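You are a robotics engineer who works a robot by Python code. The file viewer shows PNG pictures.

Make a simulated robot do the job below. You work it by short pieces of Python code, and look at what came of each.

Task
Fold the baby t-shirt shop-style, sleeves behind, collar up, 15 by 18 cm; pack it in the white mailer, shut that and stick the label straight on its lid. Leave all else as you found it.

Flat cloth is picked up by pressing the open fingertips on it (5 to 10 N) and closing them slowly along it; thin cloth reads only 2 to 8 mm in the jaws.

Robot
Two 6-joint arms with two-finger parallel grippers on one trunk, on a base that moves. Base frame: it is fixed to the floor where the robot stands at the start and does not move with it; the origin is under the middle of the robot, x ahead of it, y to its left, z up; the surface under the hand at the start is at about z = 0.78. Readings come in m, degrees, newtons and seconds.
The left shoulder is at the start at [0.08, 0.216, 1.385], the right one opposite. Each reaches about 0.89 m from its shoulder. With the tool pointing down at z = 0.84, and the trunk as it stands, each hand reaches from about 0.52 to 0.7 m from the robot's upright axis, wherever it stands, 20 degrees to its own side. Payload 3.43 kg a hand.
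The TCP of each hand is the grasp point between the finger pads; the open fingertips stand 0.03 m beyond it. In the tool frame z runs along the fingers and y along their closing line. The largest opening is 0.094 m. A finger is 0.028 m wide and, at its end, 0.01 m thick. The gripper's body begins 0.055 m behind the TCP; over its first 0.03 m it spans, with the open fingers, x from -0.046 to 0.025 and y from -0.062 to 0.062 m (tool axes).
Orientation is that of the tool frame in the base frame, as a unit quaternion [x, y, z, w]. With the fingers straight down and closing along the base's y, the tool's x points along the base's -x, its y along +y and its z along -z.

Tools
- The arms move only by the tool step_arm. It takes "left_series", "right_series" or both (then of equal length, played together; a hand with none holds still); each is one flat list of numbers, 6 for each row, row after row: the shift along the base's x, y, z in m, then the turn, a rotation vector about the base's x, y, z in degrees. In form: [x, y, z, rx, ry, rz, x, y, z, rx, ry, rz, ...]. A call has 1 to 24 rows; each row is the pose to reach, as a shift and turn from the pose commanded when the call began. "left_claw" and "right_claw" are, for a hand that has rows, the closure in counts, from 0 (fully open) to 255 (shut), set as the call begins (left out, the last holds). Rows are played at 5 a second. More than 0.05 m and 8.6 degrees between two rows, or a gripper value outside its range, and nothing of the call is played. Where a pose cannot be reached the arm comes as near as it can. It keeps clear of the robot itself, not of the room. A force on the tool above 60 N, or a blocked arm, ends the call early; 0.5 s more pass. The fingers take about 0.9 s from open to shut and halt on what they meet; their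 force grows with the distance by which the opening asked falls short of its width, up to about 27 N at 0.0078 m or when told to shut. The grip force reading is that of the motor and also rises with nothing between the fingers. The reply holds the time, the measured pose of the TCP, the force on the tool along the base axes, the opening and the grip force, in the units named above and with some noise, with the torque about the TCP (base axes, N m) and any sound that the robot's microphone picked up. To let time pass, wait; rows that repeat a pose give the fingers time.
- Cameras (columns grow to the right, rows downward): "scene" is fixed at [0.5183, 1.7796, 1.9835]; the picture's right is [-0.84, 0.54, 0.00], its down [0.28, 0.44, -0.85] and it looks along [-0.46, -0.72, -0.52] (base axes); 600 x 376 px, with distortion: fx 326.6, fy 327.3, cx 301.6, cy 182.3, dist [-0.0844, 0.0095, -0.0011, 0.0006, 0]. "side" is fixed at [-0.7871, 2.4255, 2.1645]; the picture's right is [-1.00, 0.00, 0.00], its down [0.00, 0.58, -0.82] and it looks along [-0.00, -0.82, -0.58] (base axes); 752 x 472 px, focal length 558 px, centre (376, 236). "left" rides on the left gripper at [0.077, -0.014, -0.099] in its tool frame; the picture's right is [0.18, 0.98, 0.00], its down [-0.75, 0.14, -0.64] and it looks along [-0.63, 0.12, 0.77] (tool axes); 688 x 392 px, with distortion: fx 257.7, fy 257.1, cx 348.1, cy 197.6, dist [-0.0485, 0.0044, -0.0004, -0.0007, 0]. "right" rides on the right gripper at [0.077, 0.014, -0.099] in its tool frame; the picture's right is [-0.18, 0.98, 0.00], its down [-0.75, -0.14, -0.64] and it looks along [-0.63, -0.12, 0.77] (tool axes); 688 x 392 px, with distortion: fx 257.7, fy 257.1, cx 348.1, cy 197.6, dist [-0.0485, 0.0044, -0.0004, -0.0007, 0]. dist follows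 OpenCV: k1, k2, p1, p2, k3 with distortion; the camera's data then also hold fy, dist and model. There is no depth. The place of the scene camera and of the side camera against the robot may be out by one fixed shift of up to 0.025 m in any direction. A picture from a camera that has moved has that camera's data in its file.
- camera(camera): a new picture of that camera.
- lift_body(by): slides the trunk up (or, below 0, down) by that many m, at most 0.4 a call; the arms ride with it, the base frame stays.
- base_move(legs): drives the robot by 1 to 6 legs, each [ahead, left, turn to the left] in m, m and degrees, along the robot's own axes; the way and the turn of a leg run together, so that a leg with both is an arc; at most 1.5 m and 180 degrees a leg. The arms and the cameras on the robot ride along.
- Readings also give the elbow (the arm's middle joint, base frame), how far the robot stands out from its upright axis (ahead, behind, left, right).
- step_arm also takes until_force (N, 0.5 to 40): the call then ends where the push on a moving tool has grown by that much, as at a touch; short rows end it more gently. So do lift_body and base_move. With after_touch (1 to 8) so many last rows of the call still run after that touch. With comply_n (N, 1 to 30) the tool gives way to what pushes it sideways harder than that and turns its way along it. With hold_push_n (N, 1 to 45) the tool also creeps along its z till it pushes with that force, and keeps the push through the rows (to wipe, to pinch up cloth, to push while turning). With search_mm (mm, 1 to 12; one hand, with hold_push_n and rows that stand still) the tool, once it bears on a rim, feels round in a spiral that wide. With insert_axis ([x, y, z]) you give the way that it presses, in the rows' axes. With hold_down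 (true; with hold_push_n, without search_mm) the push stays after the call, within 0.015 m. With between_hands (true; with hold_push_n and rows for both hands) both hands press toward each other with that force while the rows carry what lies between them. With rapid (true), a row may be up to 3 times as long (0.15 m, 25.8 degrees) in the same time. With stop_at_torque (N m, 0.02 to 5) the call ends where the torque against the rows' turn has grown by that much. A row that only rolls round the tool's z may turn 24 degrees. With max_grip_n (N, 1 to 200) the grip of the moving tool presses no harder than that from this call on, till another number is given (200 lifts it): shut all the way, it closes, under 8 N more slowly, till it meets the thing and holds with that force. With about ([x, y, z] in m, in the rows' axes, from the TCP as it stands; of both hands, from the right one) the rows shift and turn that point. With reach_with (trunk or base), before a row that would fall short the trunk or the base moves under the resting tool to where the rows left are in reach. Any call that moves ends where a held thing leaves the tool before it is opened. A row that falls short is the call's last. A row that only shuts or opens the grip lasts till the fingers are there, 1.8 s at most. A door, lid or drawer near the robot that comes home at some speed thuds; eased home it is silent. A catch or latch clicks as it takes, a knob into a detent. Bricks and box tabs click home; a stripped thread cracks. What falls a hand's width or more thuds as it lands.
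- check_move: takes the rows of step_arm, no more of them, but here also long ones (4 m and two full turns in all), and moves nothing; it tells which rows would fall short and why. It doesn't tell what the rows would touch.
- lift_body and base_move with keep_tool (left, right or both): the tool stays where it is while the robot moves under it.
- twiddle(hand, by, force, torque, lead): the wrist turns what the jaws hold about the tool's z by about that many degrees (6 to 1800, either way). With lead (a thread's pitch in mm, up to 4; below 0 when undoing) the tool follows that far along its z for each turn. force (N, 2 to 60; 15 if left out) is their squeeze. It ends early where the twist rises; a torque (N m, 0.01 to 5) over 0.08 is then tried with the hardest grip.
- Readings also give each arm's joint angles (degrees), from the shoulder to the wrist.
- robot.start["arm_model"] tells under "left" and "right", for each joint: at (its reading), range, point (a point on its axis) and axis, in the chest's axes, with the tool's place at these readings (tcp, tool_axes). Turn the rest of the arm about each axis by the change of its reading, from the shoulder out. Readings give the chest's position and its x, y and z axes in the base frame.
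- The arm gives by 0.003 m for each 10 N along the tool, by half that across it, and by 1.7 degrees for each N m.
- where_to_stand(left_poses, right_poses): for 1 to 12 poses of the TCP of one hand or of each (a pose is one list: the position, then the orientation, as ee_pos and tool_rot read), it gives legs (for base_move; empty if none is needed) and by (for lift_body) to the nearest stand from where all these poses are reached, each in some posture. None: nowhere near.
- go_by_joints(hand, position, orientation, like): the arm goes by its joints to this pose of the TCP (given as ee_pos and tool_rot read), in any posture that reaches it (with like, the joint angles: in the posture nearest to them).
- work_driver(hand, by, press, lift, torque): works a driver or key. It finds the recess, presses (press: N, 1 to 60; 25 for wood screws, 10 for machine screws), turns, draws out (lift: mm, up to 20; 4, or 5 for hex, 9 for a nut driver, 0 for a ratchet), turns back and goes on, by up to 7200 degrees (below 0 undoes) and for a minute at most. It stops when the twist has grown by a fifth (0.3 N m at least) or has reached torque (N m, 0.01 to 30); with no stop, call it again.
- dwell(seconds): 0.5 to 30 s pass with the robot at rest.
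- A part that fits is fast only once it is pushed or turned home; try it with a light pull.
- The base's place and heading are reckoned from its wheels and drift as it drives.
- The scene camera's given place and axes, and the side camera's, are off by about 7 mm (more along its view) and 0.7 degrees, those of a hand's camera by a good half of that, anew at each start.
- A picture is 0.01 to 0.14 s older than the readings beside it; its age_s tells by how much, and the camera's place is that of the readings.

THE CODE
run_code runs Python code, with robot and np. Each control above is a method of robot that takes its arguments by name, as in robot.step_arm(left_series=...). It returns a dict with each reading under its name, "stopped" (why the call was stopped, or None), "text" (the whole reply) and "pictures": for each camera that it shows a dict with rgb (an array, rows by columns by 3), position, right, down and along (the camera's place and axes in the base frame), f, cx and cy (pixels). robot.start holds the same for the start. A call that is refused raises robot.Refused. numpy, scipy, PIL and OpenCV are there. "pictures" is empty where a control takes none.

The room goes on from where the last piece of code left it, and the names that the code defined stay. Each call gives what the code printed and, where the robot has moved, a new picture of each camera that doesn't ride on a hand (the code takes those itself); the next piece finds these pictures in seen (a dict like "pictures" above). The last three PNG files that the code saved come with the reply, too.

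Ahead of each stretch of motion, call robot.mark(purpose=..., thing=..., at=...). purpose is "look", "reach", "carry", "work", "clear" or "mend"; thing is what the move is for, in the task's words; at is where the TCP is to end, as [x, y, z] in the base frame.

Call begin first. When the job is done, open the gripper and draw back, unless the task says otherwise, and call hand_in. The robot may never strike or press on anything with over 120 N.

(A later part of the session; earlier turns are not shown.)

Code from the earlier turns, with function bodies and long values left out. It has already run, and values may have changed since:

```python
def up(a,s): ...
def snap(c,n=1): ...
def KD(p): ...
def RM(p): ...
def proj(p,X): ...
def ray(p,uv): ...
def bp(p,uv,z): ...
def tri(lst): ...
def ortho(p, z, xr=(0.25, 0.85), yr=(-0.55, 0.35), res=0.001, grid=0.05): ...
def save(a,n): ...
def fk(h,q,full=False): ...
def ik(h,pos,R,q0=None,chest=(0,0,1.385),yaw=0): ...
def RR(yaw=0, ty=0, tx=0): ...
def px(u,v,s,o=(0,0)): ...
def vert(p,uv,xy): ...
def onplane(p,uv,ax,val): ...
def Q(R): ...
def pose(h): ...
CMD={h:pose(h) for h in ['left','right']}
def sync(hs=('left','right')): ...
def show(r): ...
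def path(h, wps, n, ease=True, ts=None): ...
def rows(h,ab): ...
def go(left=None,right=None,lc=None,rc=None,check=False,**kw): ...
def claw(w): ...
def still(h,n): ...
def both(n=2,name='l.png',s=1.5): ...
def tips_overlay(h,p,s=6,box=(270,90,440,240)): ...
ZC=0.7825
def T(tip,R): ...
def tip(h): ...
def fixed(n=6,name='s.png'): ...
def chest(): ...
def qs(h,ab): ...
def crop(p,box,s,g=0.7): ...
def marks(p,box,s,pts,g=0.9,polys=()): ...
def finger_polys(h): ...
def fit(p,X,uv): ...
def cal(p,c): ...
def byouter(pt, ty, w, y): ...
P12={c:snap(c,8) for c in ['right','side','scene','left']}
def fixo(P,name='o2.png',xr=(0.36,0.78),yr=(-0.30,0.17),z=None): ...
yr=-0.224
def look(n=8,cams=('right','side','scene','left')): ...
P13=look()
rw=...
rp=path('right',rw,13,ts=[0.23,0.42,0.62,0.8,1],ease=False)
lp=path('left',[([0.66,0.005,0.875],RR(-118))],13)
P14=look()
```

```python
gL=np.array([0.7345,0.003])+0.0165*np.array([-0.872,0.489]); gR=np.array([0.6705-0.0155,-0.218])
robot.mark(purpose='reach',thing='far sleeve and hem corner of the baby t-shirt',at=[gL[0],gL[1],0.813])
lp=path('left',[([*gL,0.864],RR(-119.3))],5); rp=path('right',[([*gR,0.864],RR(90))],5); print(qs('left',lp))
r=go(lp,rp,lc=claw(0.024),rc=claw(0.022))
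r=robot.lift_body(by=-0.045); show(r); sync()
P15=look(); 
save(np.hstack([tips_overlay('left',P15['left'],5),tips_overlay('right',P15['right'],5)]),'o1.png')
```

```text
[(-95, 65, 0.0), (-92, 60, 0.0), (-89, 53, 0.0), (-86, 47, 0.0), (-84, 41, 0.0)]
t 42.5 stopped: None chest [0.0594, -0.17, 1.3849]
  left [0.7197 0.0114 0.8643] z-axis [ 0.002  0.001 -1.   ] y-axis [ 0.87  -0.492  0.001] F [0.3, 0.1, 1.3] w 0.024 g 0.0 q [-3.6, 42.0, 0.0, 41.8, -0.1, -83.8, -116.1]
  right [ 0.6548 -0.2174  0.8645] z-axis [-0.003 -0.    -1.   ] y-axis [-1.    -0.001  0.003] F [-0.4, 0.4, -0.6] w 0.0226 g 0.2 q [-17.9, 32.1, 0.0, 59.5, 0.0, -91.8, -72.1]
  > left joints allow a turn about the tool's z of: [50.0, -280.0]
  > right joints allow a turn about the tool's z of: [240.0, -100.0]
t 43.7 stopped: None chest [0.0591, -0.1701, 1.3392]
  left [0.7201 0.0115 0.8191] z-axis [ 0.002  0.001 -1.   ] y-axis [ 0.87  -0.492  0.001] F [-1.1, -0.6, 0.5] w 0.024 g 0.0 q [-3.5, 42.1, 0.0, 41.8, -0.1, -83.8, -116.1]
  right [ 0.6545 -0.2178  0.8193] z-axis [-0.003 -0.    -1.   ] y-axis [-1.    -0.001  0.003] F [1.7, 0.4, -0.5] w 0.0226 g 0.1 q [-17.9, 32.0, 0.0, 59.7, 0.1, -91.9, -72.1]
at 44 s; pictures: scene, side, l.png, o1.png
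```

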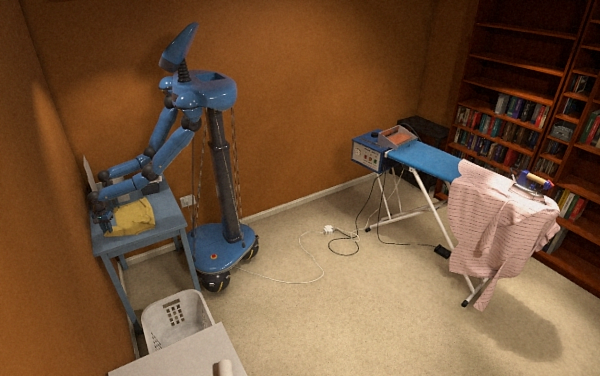

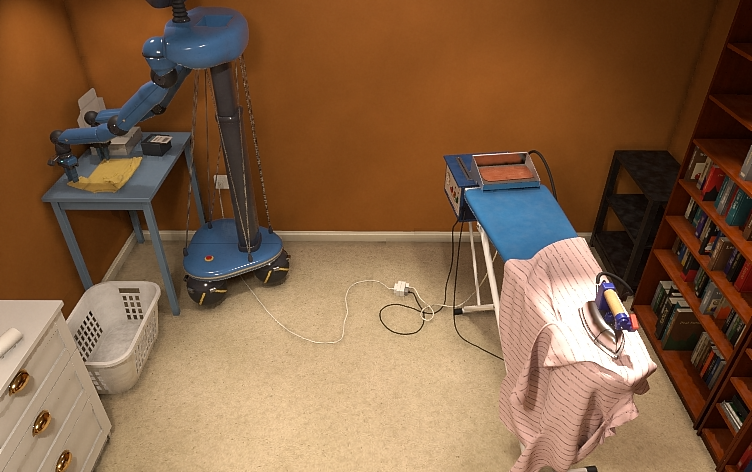

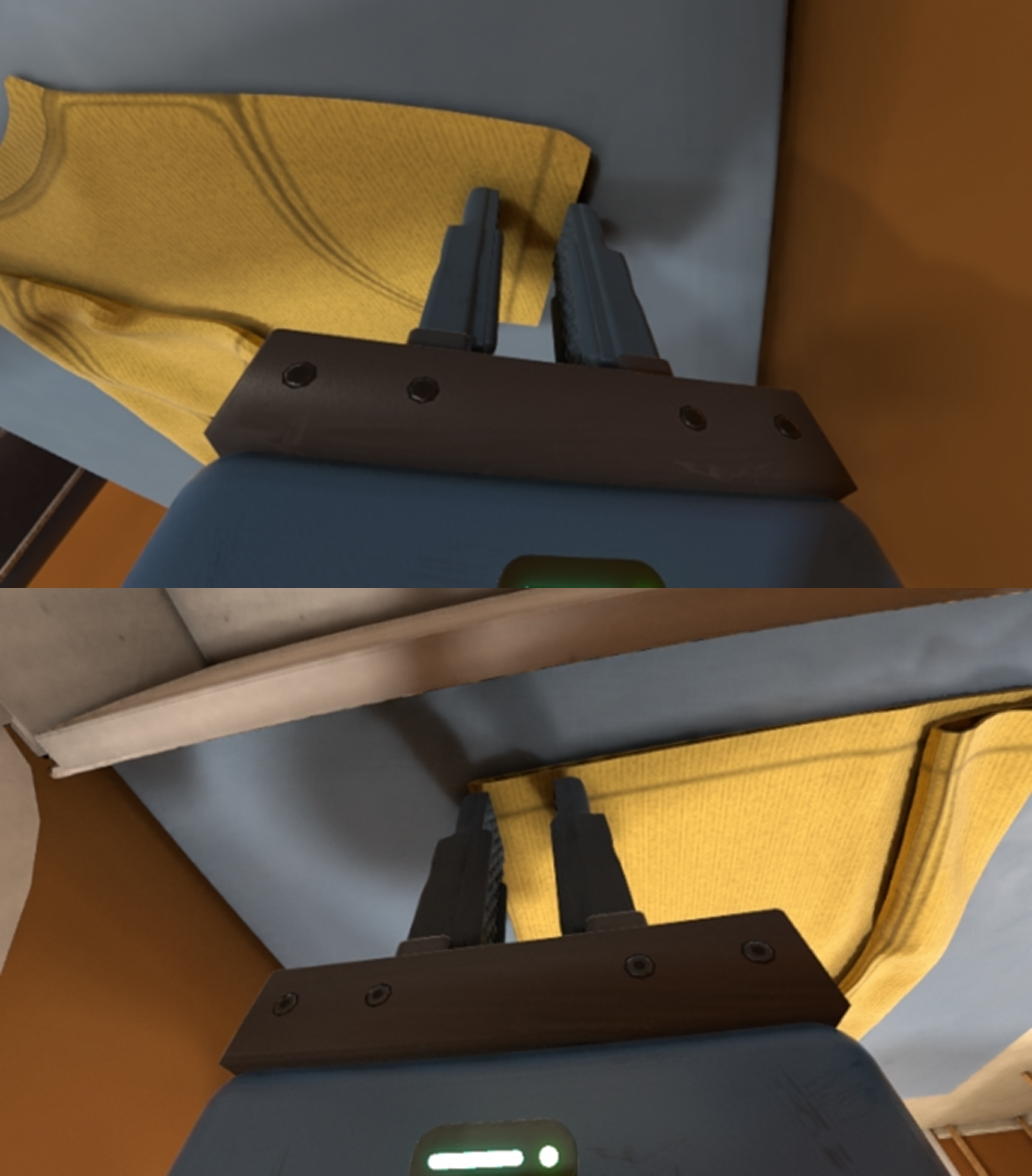

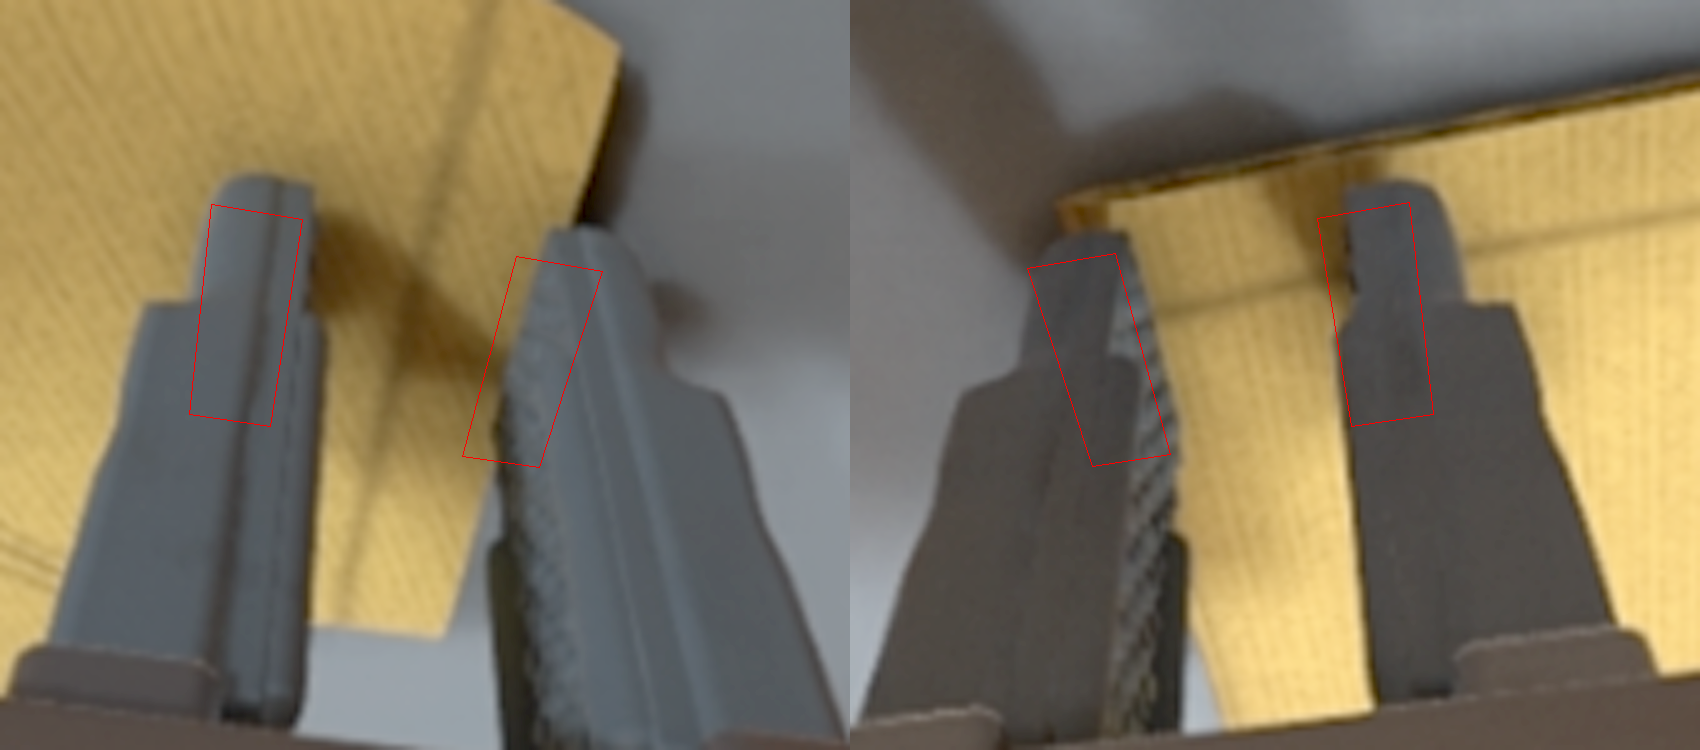

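```python
pl,Rl=CMD['left']; pr,Rr_=CMD['right']
lp=[(pl+[-0.001,0.0005,-0.003],Rl)]+[(pl+[-0.001,0.0005,-0.0055],Rl)]*5
rp=[(pr+[0.002,0,-0.003],Rr_)]+[(pr+[0.002,0,-0.0055],Rr_)]*5
r=go(lp,rp,hold_push_n=7)
if min(r['left_wrist_force'][2],r['right_wrist_force'][2])>4.5:
    robot.mark(purpose='work',thing='pinch the far edge of the baby t-shirt',at=list(CMD['left'][0]))
    r=go(still('left',6),still('right',6),lc=255,rc=255,hold_push_n=7,max_grip_n=7.5)
P16=look(); fixo(P16)
save(np.hstack([ortho(P16[c],ZC+0.001,(0.4,0.78),(-0.28,0.17),0.0005) for c in ['left','right']]),'o1.png')
```

```text
t 45.5 stopped: None chest [0.0577, -0.1702, 1.3392]
  left [0.7193 0.0114 0.8128] z-axis [ 0.004  0.    -1.   ] y-axis [ 0.87  -0.492  0.004] F [0.2, 0.2, 6.2] w 0.024 g 0.1 q [-3.5, 42.4, 0.0, 39.7, -0.1, -82.0, -116.1]
  right [ 0.6565 -0.2174  0.8129] z-axis [ 0.004 -0.001 -1.   ] y-axis [-1.    -0.003 -0.004] F [-0.8, -0.5, 8.3] w 0.0131 g 1.1 q [-17.9, 32.6, 0.0, 57.4, -0.1, -90.0, -72.1]
  > left joints allow a turn about the tool's z of: [50.0, -280.0]
  > right joints allow a turn about the tool's z of: [240.0, -100.0]
  (sync left )
  (sync right )
t 48.5 stopped: None chest [0.0577, -0.1703, 1.3392]
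  left [0.7195 0.0117 0.8129] z-axis [ 0.012  0.003 -1.   ] y-axis [ 0.87  -0.494  0.009] F [-1.1, 0.1, 8.0] w 0.0046 g 7.0 q [-3.5, 42.0, 0.0, 40.5, -0.2, -81.9, -116.1]
  right [ 0.6564 -0.2175  0.8129] z-axis [ 0.008  0.    -1.   ] y-axis [-1.    -0.003 -0.008] F [0.7, 0.6, 6.7] w 0.0051 g 8.2 q [-17.9, 32.3, 0.0, 57.9, -0.1, -89.9, -72.1]
  > left joints allow a turn about the tool's z of: [50.0, -280.0]
  > right joints allow a turn about the tool's z of: [240.0, -100.0]
  (sync left )
  (sync right )
at 49 s; pictures: scene, side, l.png, o2.png, o1.png
```

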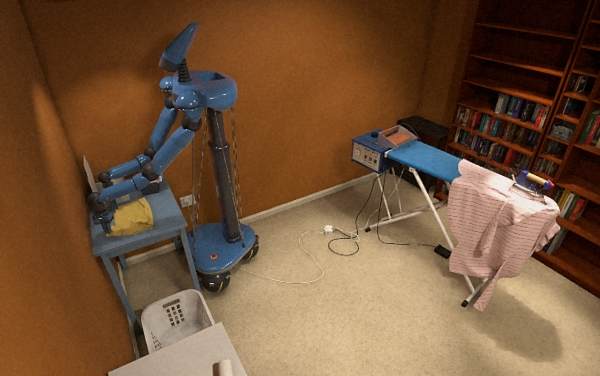

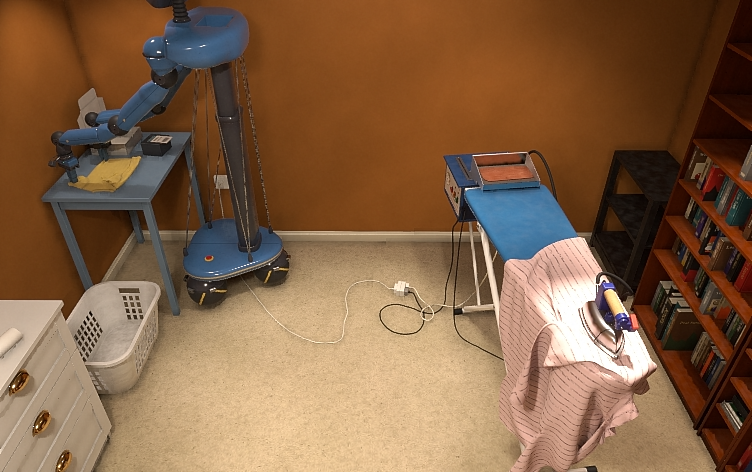

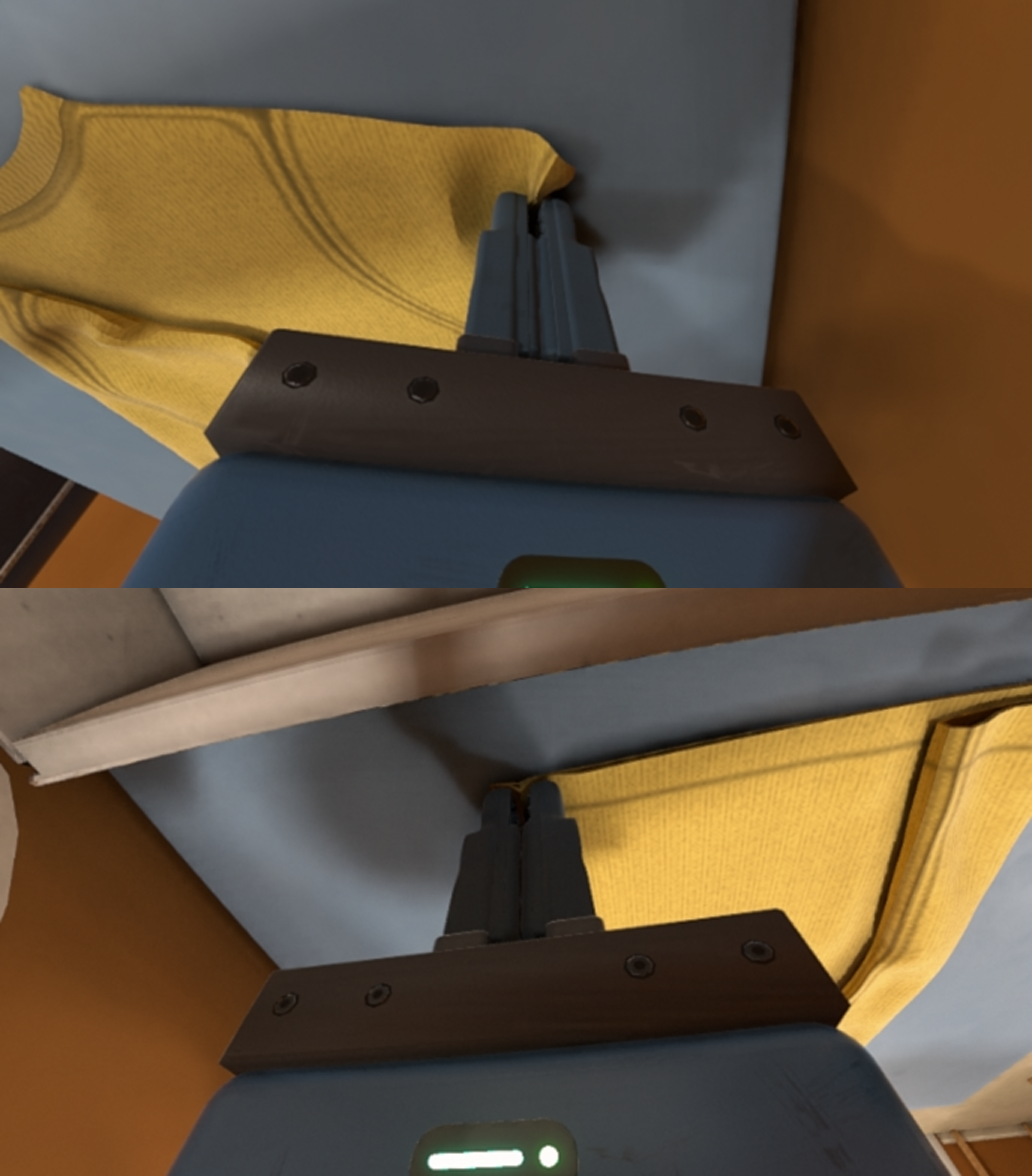

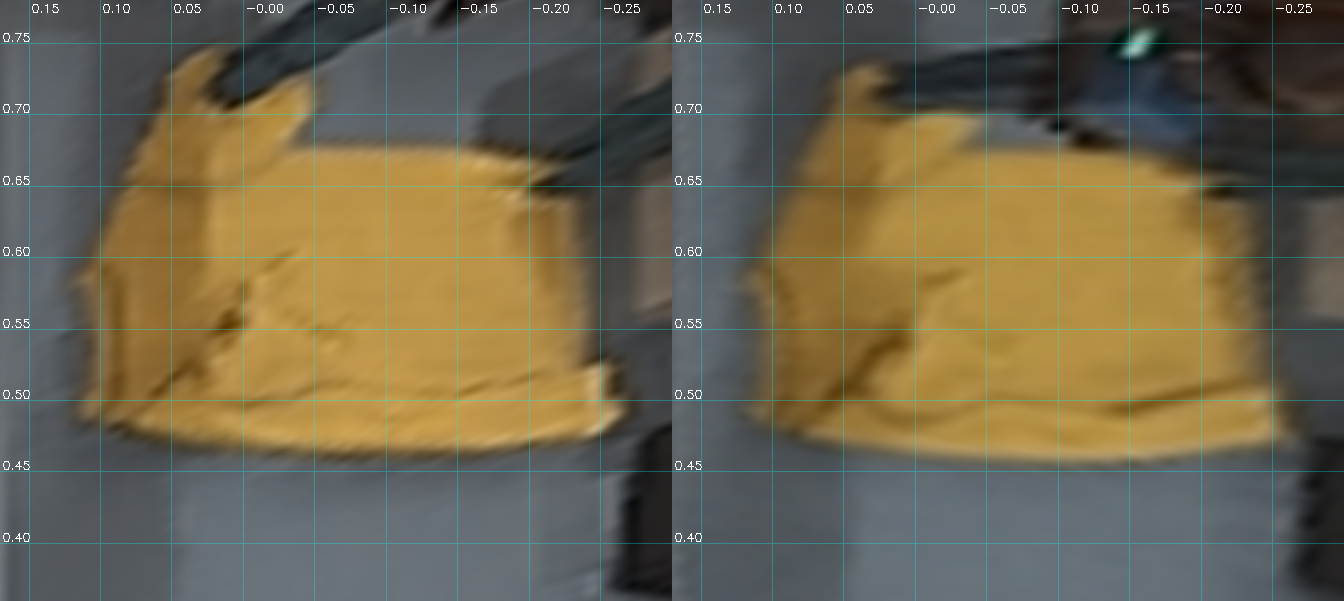

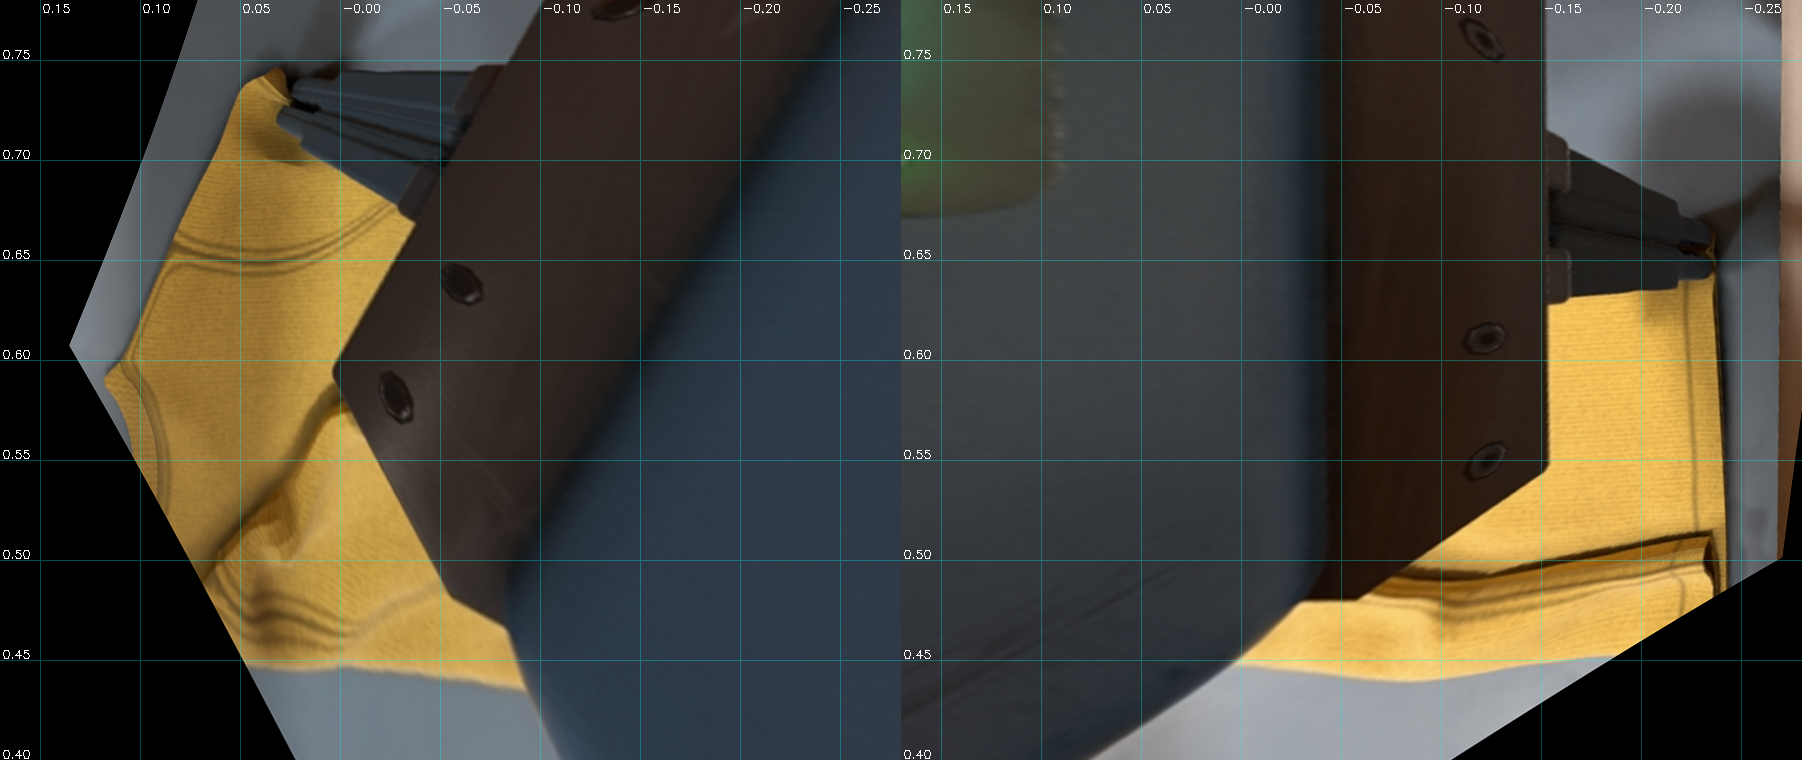

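```python
robot.mark(purpose='work',thing='fold the far side and sleeve of the baby t-shirt in',at=[0.495,0.012,0.83])
yl,yr=0.0117,-0.2175
lw=[T([0.713,yl,ZC+0.016],RR(-118,-2,2)),T([0.675,yl,ZC+0.060],RR(-106,-9,10)),T([0.615,yl,ZC+0.096],RR(-90,-18,15)),T([0.555,yl,ZC+0.072],RR(-75,-27,10)),T([0.522,yl,ZC+0.038],RR(-65,-33,3)),T([0.5125,yl,ZC+0.021],RR(-61,-35,0))]
rw=[T([0.654,yr,ZC+0.009],RR(90,-2)),T([0.638,yr,ZC+0.029],RR(90,-10)),T([0.613,yr,ZC+0.042],RR(90,-20)),T([0.593,yr,ZC+0.036],RR(90,-29)),T([0.583,yr,ZC+0.024],RR(90,-35)),T([0.581,yr,ZC+0.015],RR(90,-38))]
ts=[0.1,0.3,0.52,0.73,0.9,1]
lp=path('left',lw,24,ts=ts); rp=path('right',rw,24,ts=ts)
print(qs('left',lp),qs('right',rp))
ok=all(e<1 for _,_,e in qs('left',lp)+qs('right',rp))
if ok:
    r=go(lp,rp,lc=255,rc=255,max_grip_n=20)
    P17=look(); fixo(P17)
    save(np.hstack([ortho(P17[c],ZC+0.004,(0.4,0.7),(-0.28,0.17),0.0005) for c in ['left','right']]),'o1.png')
```

```text
[(-83, 43, 0.0), (-84, 46, 0.0), (-86, 49, 0.0), (-88, 53, 0.0), (-90, 59, 0.0), (-92, 66, 0.0), (-94, 72, 0.0), (-96, 78, 0.0), (-98, 84, 0.0), (-99, 91, 0.0), (-100, 96, 0.0), (-100, 102, 0.0), (-99, 106, 0.0), (-96, 110, 0.0), (-93, 113, 0.0), (-89, 116, 0.0), (-85, 117, 0.0), (-81, 118, 0.0), (-77, 118, 0.0), (-73, 118, 0.0), (-70, 118, 0.0), (-68, 118, 0.0), (-66, 117, 0.0), (-64, 117, 0.0)] [(-90, 59, 0.0), (-90, 60, 0.0), (-91, 61, 0.0), (-91, 64, 0.0), (-91, 67, 0.0), (-92, 71, 0.0), (-92, 75, 0.0), (-92, 78, 0.0), (-91, 82, 0.0), (-91, 86, 0.0), (-90, 90, 0.0), (-88, 93, 0.0), (-86, 95, 0.0), (-84, 97, 0.0), (-82, 99, 0.0), (-79, 100, 0.0), (-77, 101, 0.0), (-75, 101, 0.0), (-73, 101, 0.0), (-71, 101, 0.0), (-69, 101, 0.0), (-67, 101, 0.0), (-66, 100, 0.0), (-65, 100, 0.0)]
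t 54.0 stopped: None chest [0.0595, -0.17, 1.3391]
  left [0.495  0.0121 0.8245] z-axis [ 0.569 -0.011 -0.822] y-axis [0.719 0.491 0.492] F [0.5, 0.7, 1.4] w 0.0027 g 15.8 q [-7.7, -18.2, 0.0, 116.6, -4.2, -63.9, -52.5]
  right [ 0.5622 -0.2179  0.8171] z-axis [ 0.607 -0.003 -0.795] y-axis [-0.795  0.005 -0.607] F [0.4, 1.9, -0.1] w 0.0046 g 14.3 q [-29.3, -2.3, 0.0, 99.8, -19.4, -65.2, -57.2]
  > left joints allow a turn about the tool's z of: [120.0, -220.0]
  > right joints allow a turn about the tool's z of: [230.0, -110.0]
at 54 s; pictures: scene, side, l.png, o2.png, o1.png
```

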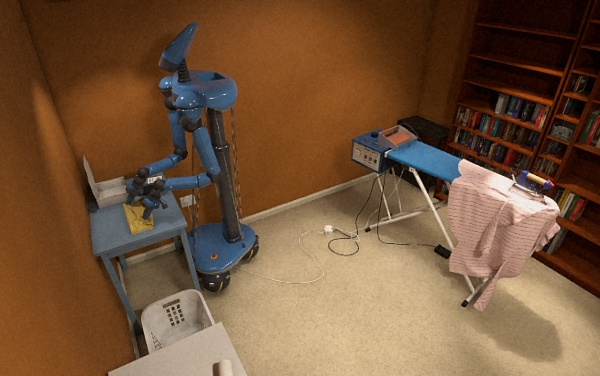

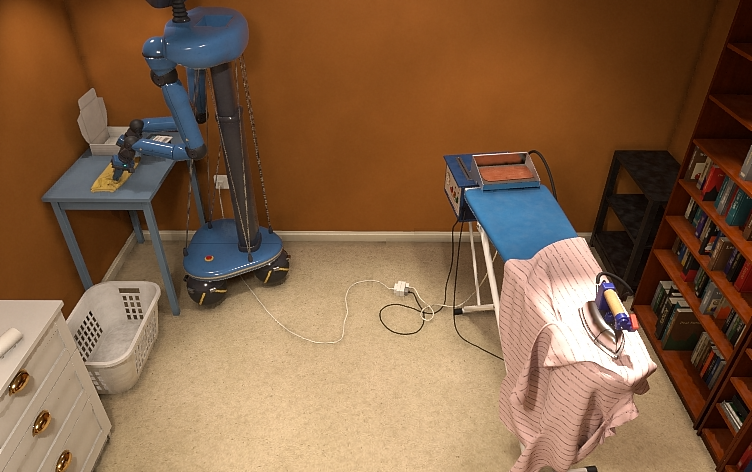

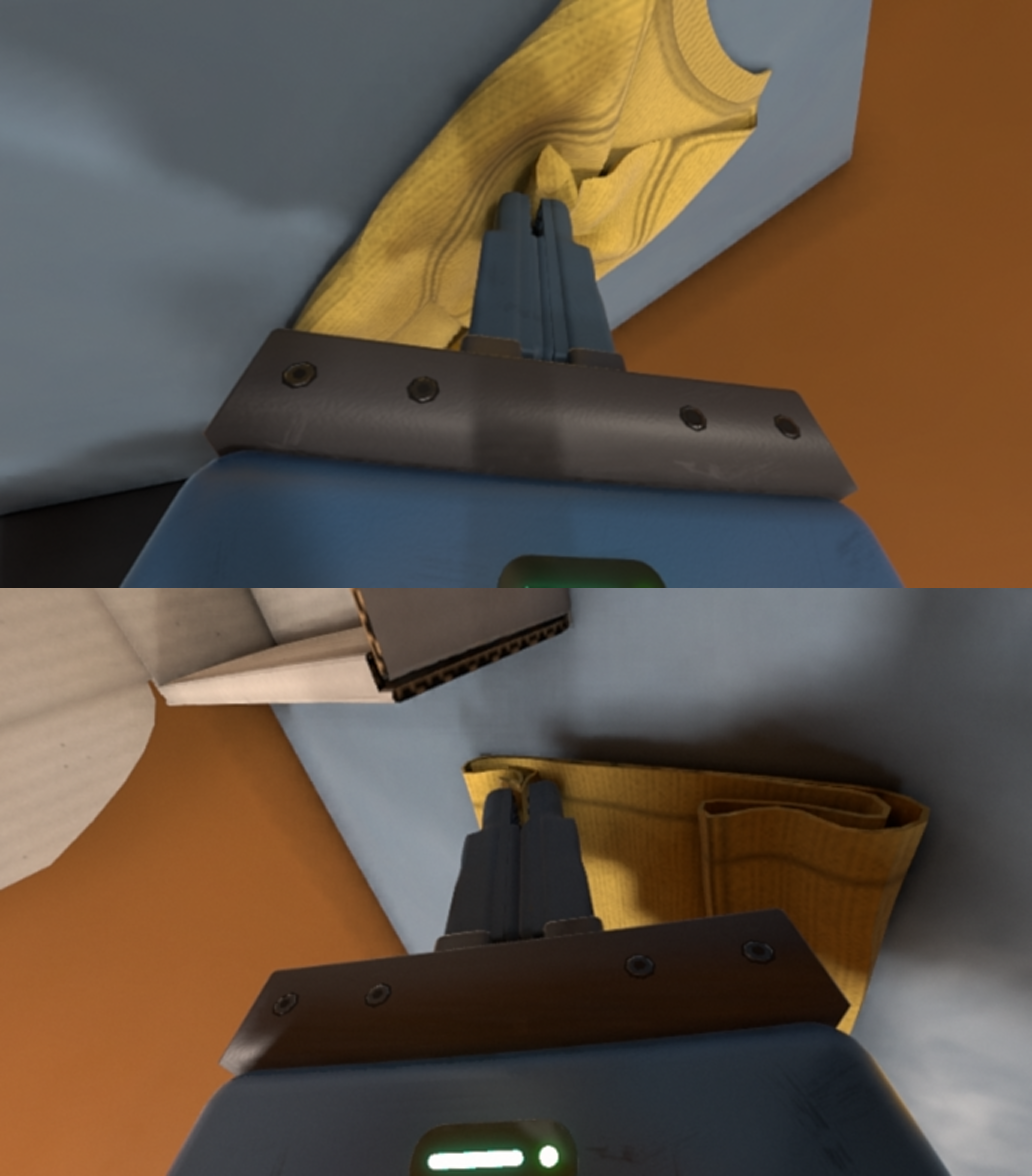

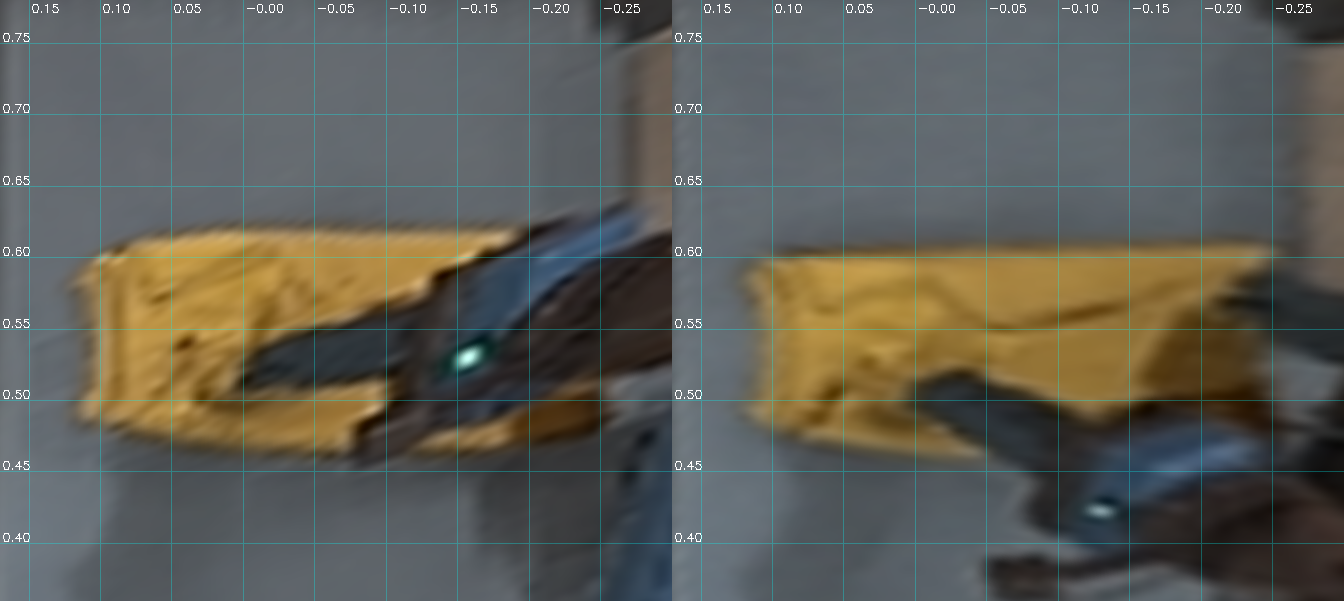

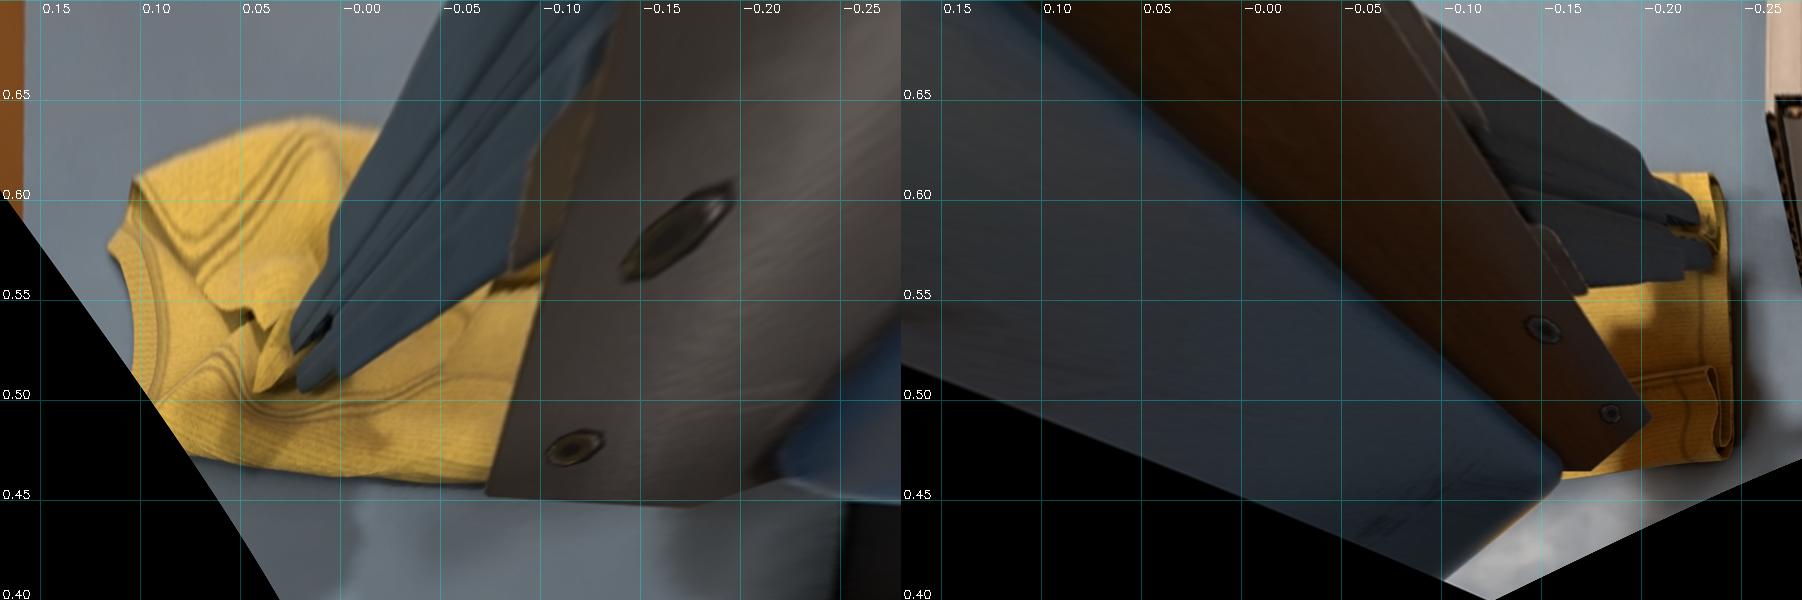

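```python
robot.mark(purpose='clear',thing='far edge and sleeve of the baby t-shirt',at=[0.53,-0.2175,0.95])
lw=[T([0.511,yl,0.8055],RR(-61,-33)),T([0.503,yl-0.004,0.8055],RR(-61,-22)),T([0.482,yl-0.016,0.803],RR(-61,-8)),T([0.472,yl-0.022,0.815],RR(-58,-2))]
rw=[T([0.580,yr,0.799],RR(90,-36)),T([0.570,yr,0.7975],RR(90,-23)),T([0.544,yr,0.795],RR(90,-7)),T([0.534,yr,0.812],RR(90,-2))]
ts=[0.25,0.5,0.8,1]
lp=path('left',lw,13,ts=ts,ease=False); rp=path('right',rw,13,ts=ts,ease=False)
r=go(lp,rp,lc=claw(0.02),rc=claw(0.02))
P18a={c:snap(c,4) for c in ['left','right']}
save(np.vstack([up(P18a['left']['rgb'],1.5),up(P18a['right']['rgb'],1.5)]),'l0.png')
```

```text
t 57.0 stopped: None chest [0.0598, -0.1699, 1.3391]
  left [ 0.4706 -0.0104  0.842 ] z-axis [ 0.036 -0.006 -0.999] y-axis [0.846 0.533 0.027] F [0.1, 1.0, -0.1] w 0.0197 g 0.0 q [-9.7, -3.1, 0.0, 112.7, 0.0, -107.6, -48.2]
  right [ 0.5325 -0.218   0.8374] z-axis [ 0.024 -0.001 -1.   ] y-axis [-1.     0.003 -0.024] F [1.4, 1.3, -1.2] w 0.0195 g 0.1 q [-23.3, 11.2, 0.0, 94.8, -0.7, -104.7, -66.6]
  > left joints allow a turn about the tool's z of: [120.0, -220.0]
  > right joints allow a turn about the tool's z of: [230.0, -100.0]
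at 57 s; pictures: scene, side, l0.png
```

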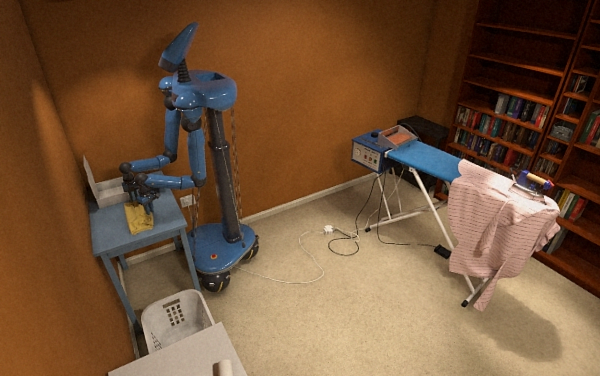

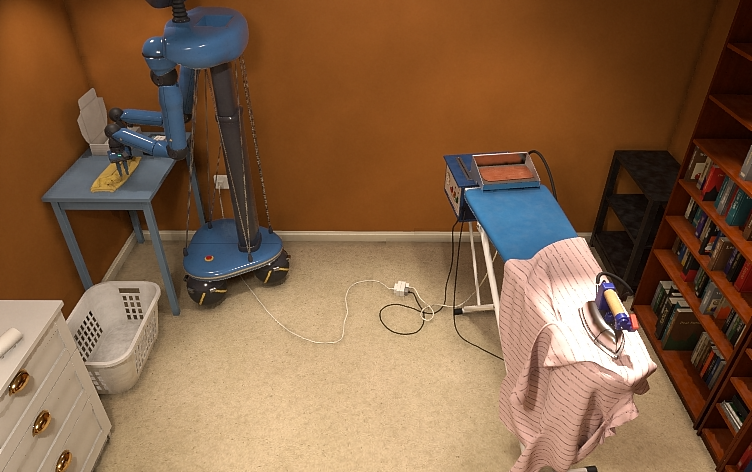

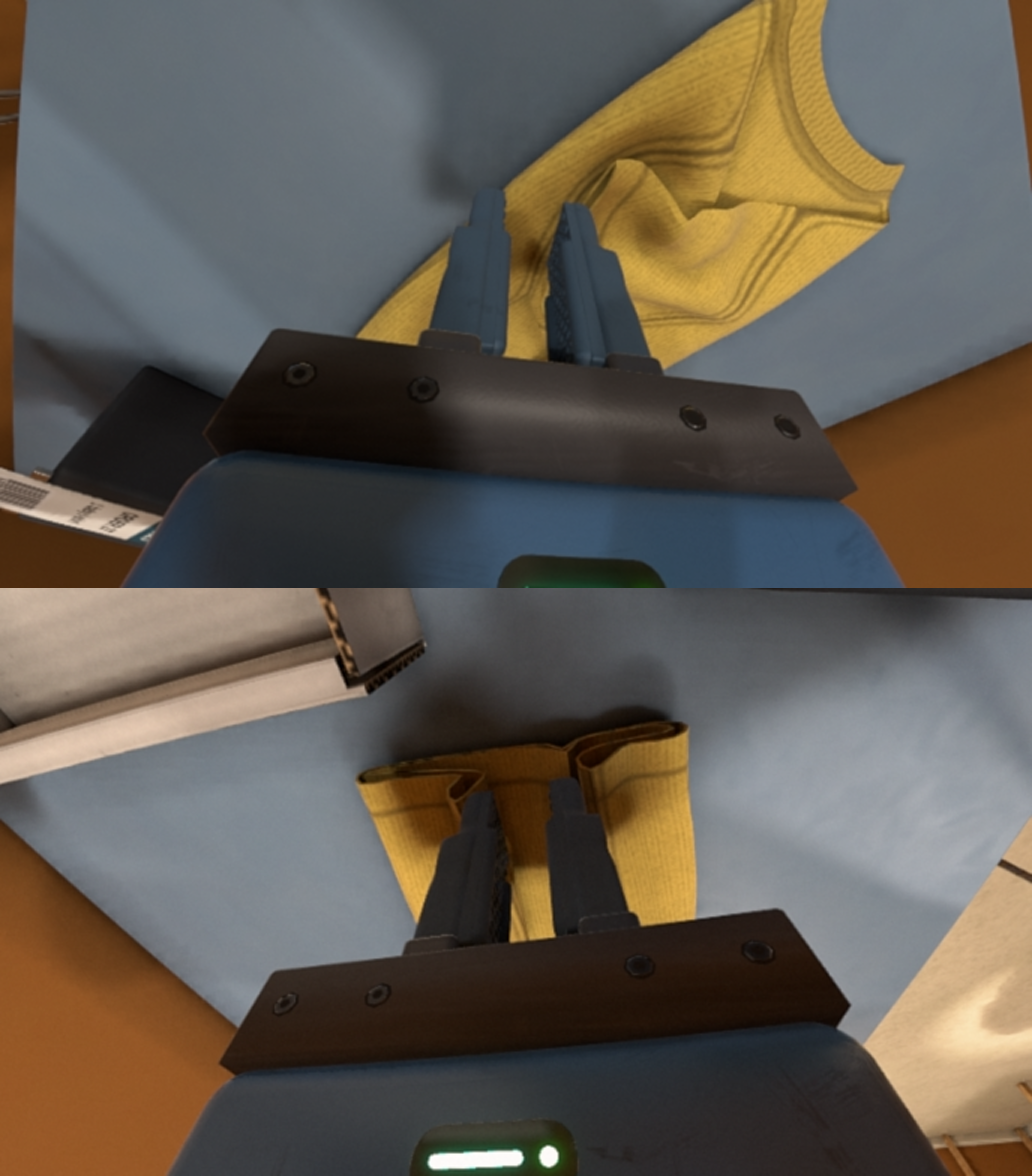

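```python
r=robot.lift_body(by=0.115); show(r); sync()
P18=look(); fixo(P18)
save(np.hstack([ortho(P18[c],ZC+0.004,(0.4,0.7),(-0.28,0.17),0.0005) for c in ['left','right']]),'o1.png')
```

```text
t 58.9 stopped: None chest [0.0595, -0.17, 1.4547]
  left [ 0.4702 -0.0105  0.9555] z-axis [ 0.034 -0.005 -0.999] y-axis [0.846 0.533 0.026] F [0.3, 0.8, 0.7] w 0.0197 g 0.1 q [-9.8, -3.2, 0.0, 112.4, 0.0, -107.2, -48.2]
  right [ 0.5332 -0.2178  0.9518] z-axis [ 0.027 -0.004 -1.   ] y-axis [-1.     0.003 -0.027] F [0.6, -0.6, 1.0] w 0.0195 g 0.2 q [-23.3, 11.3, 0.0, 94.4, -0.8, -104.4, -66.6]
at 59 s; pictures: scene, side, l.png, o2.png, o1.png
```

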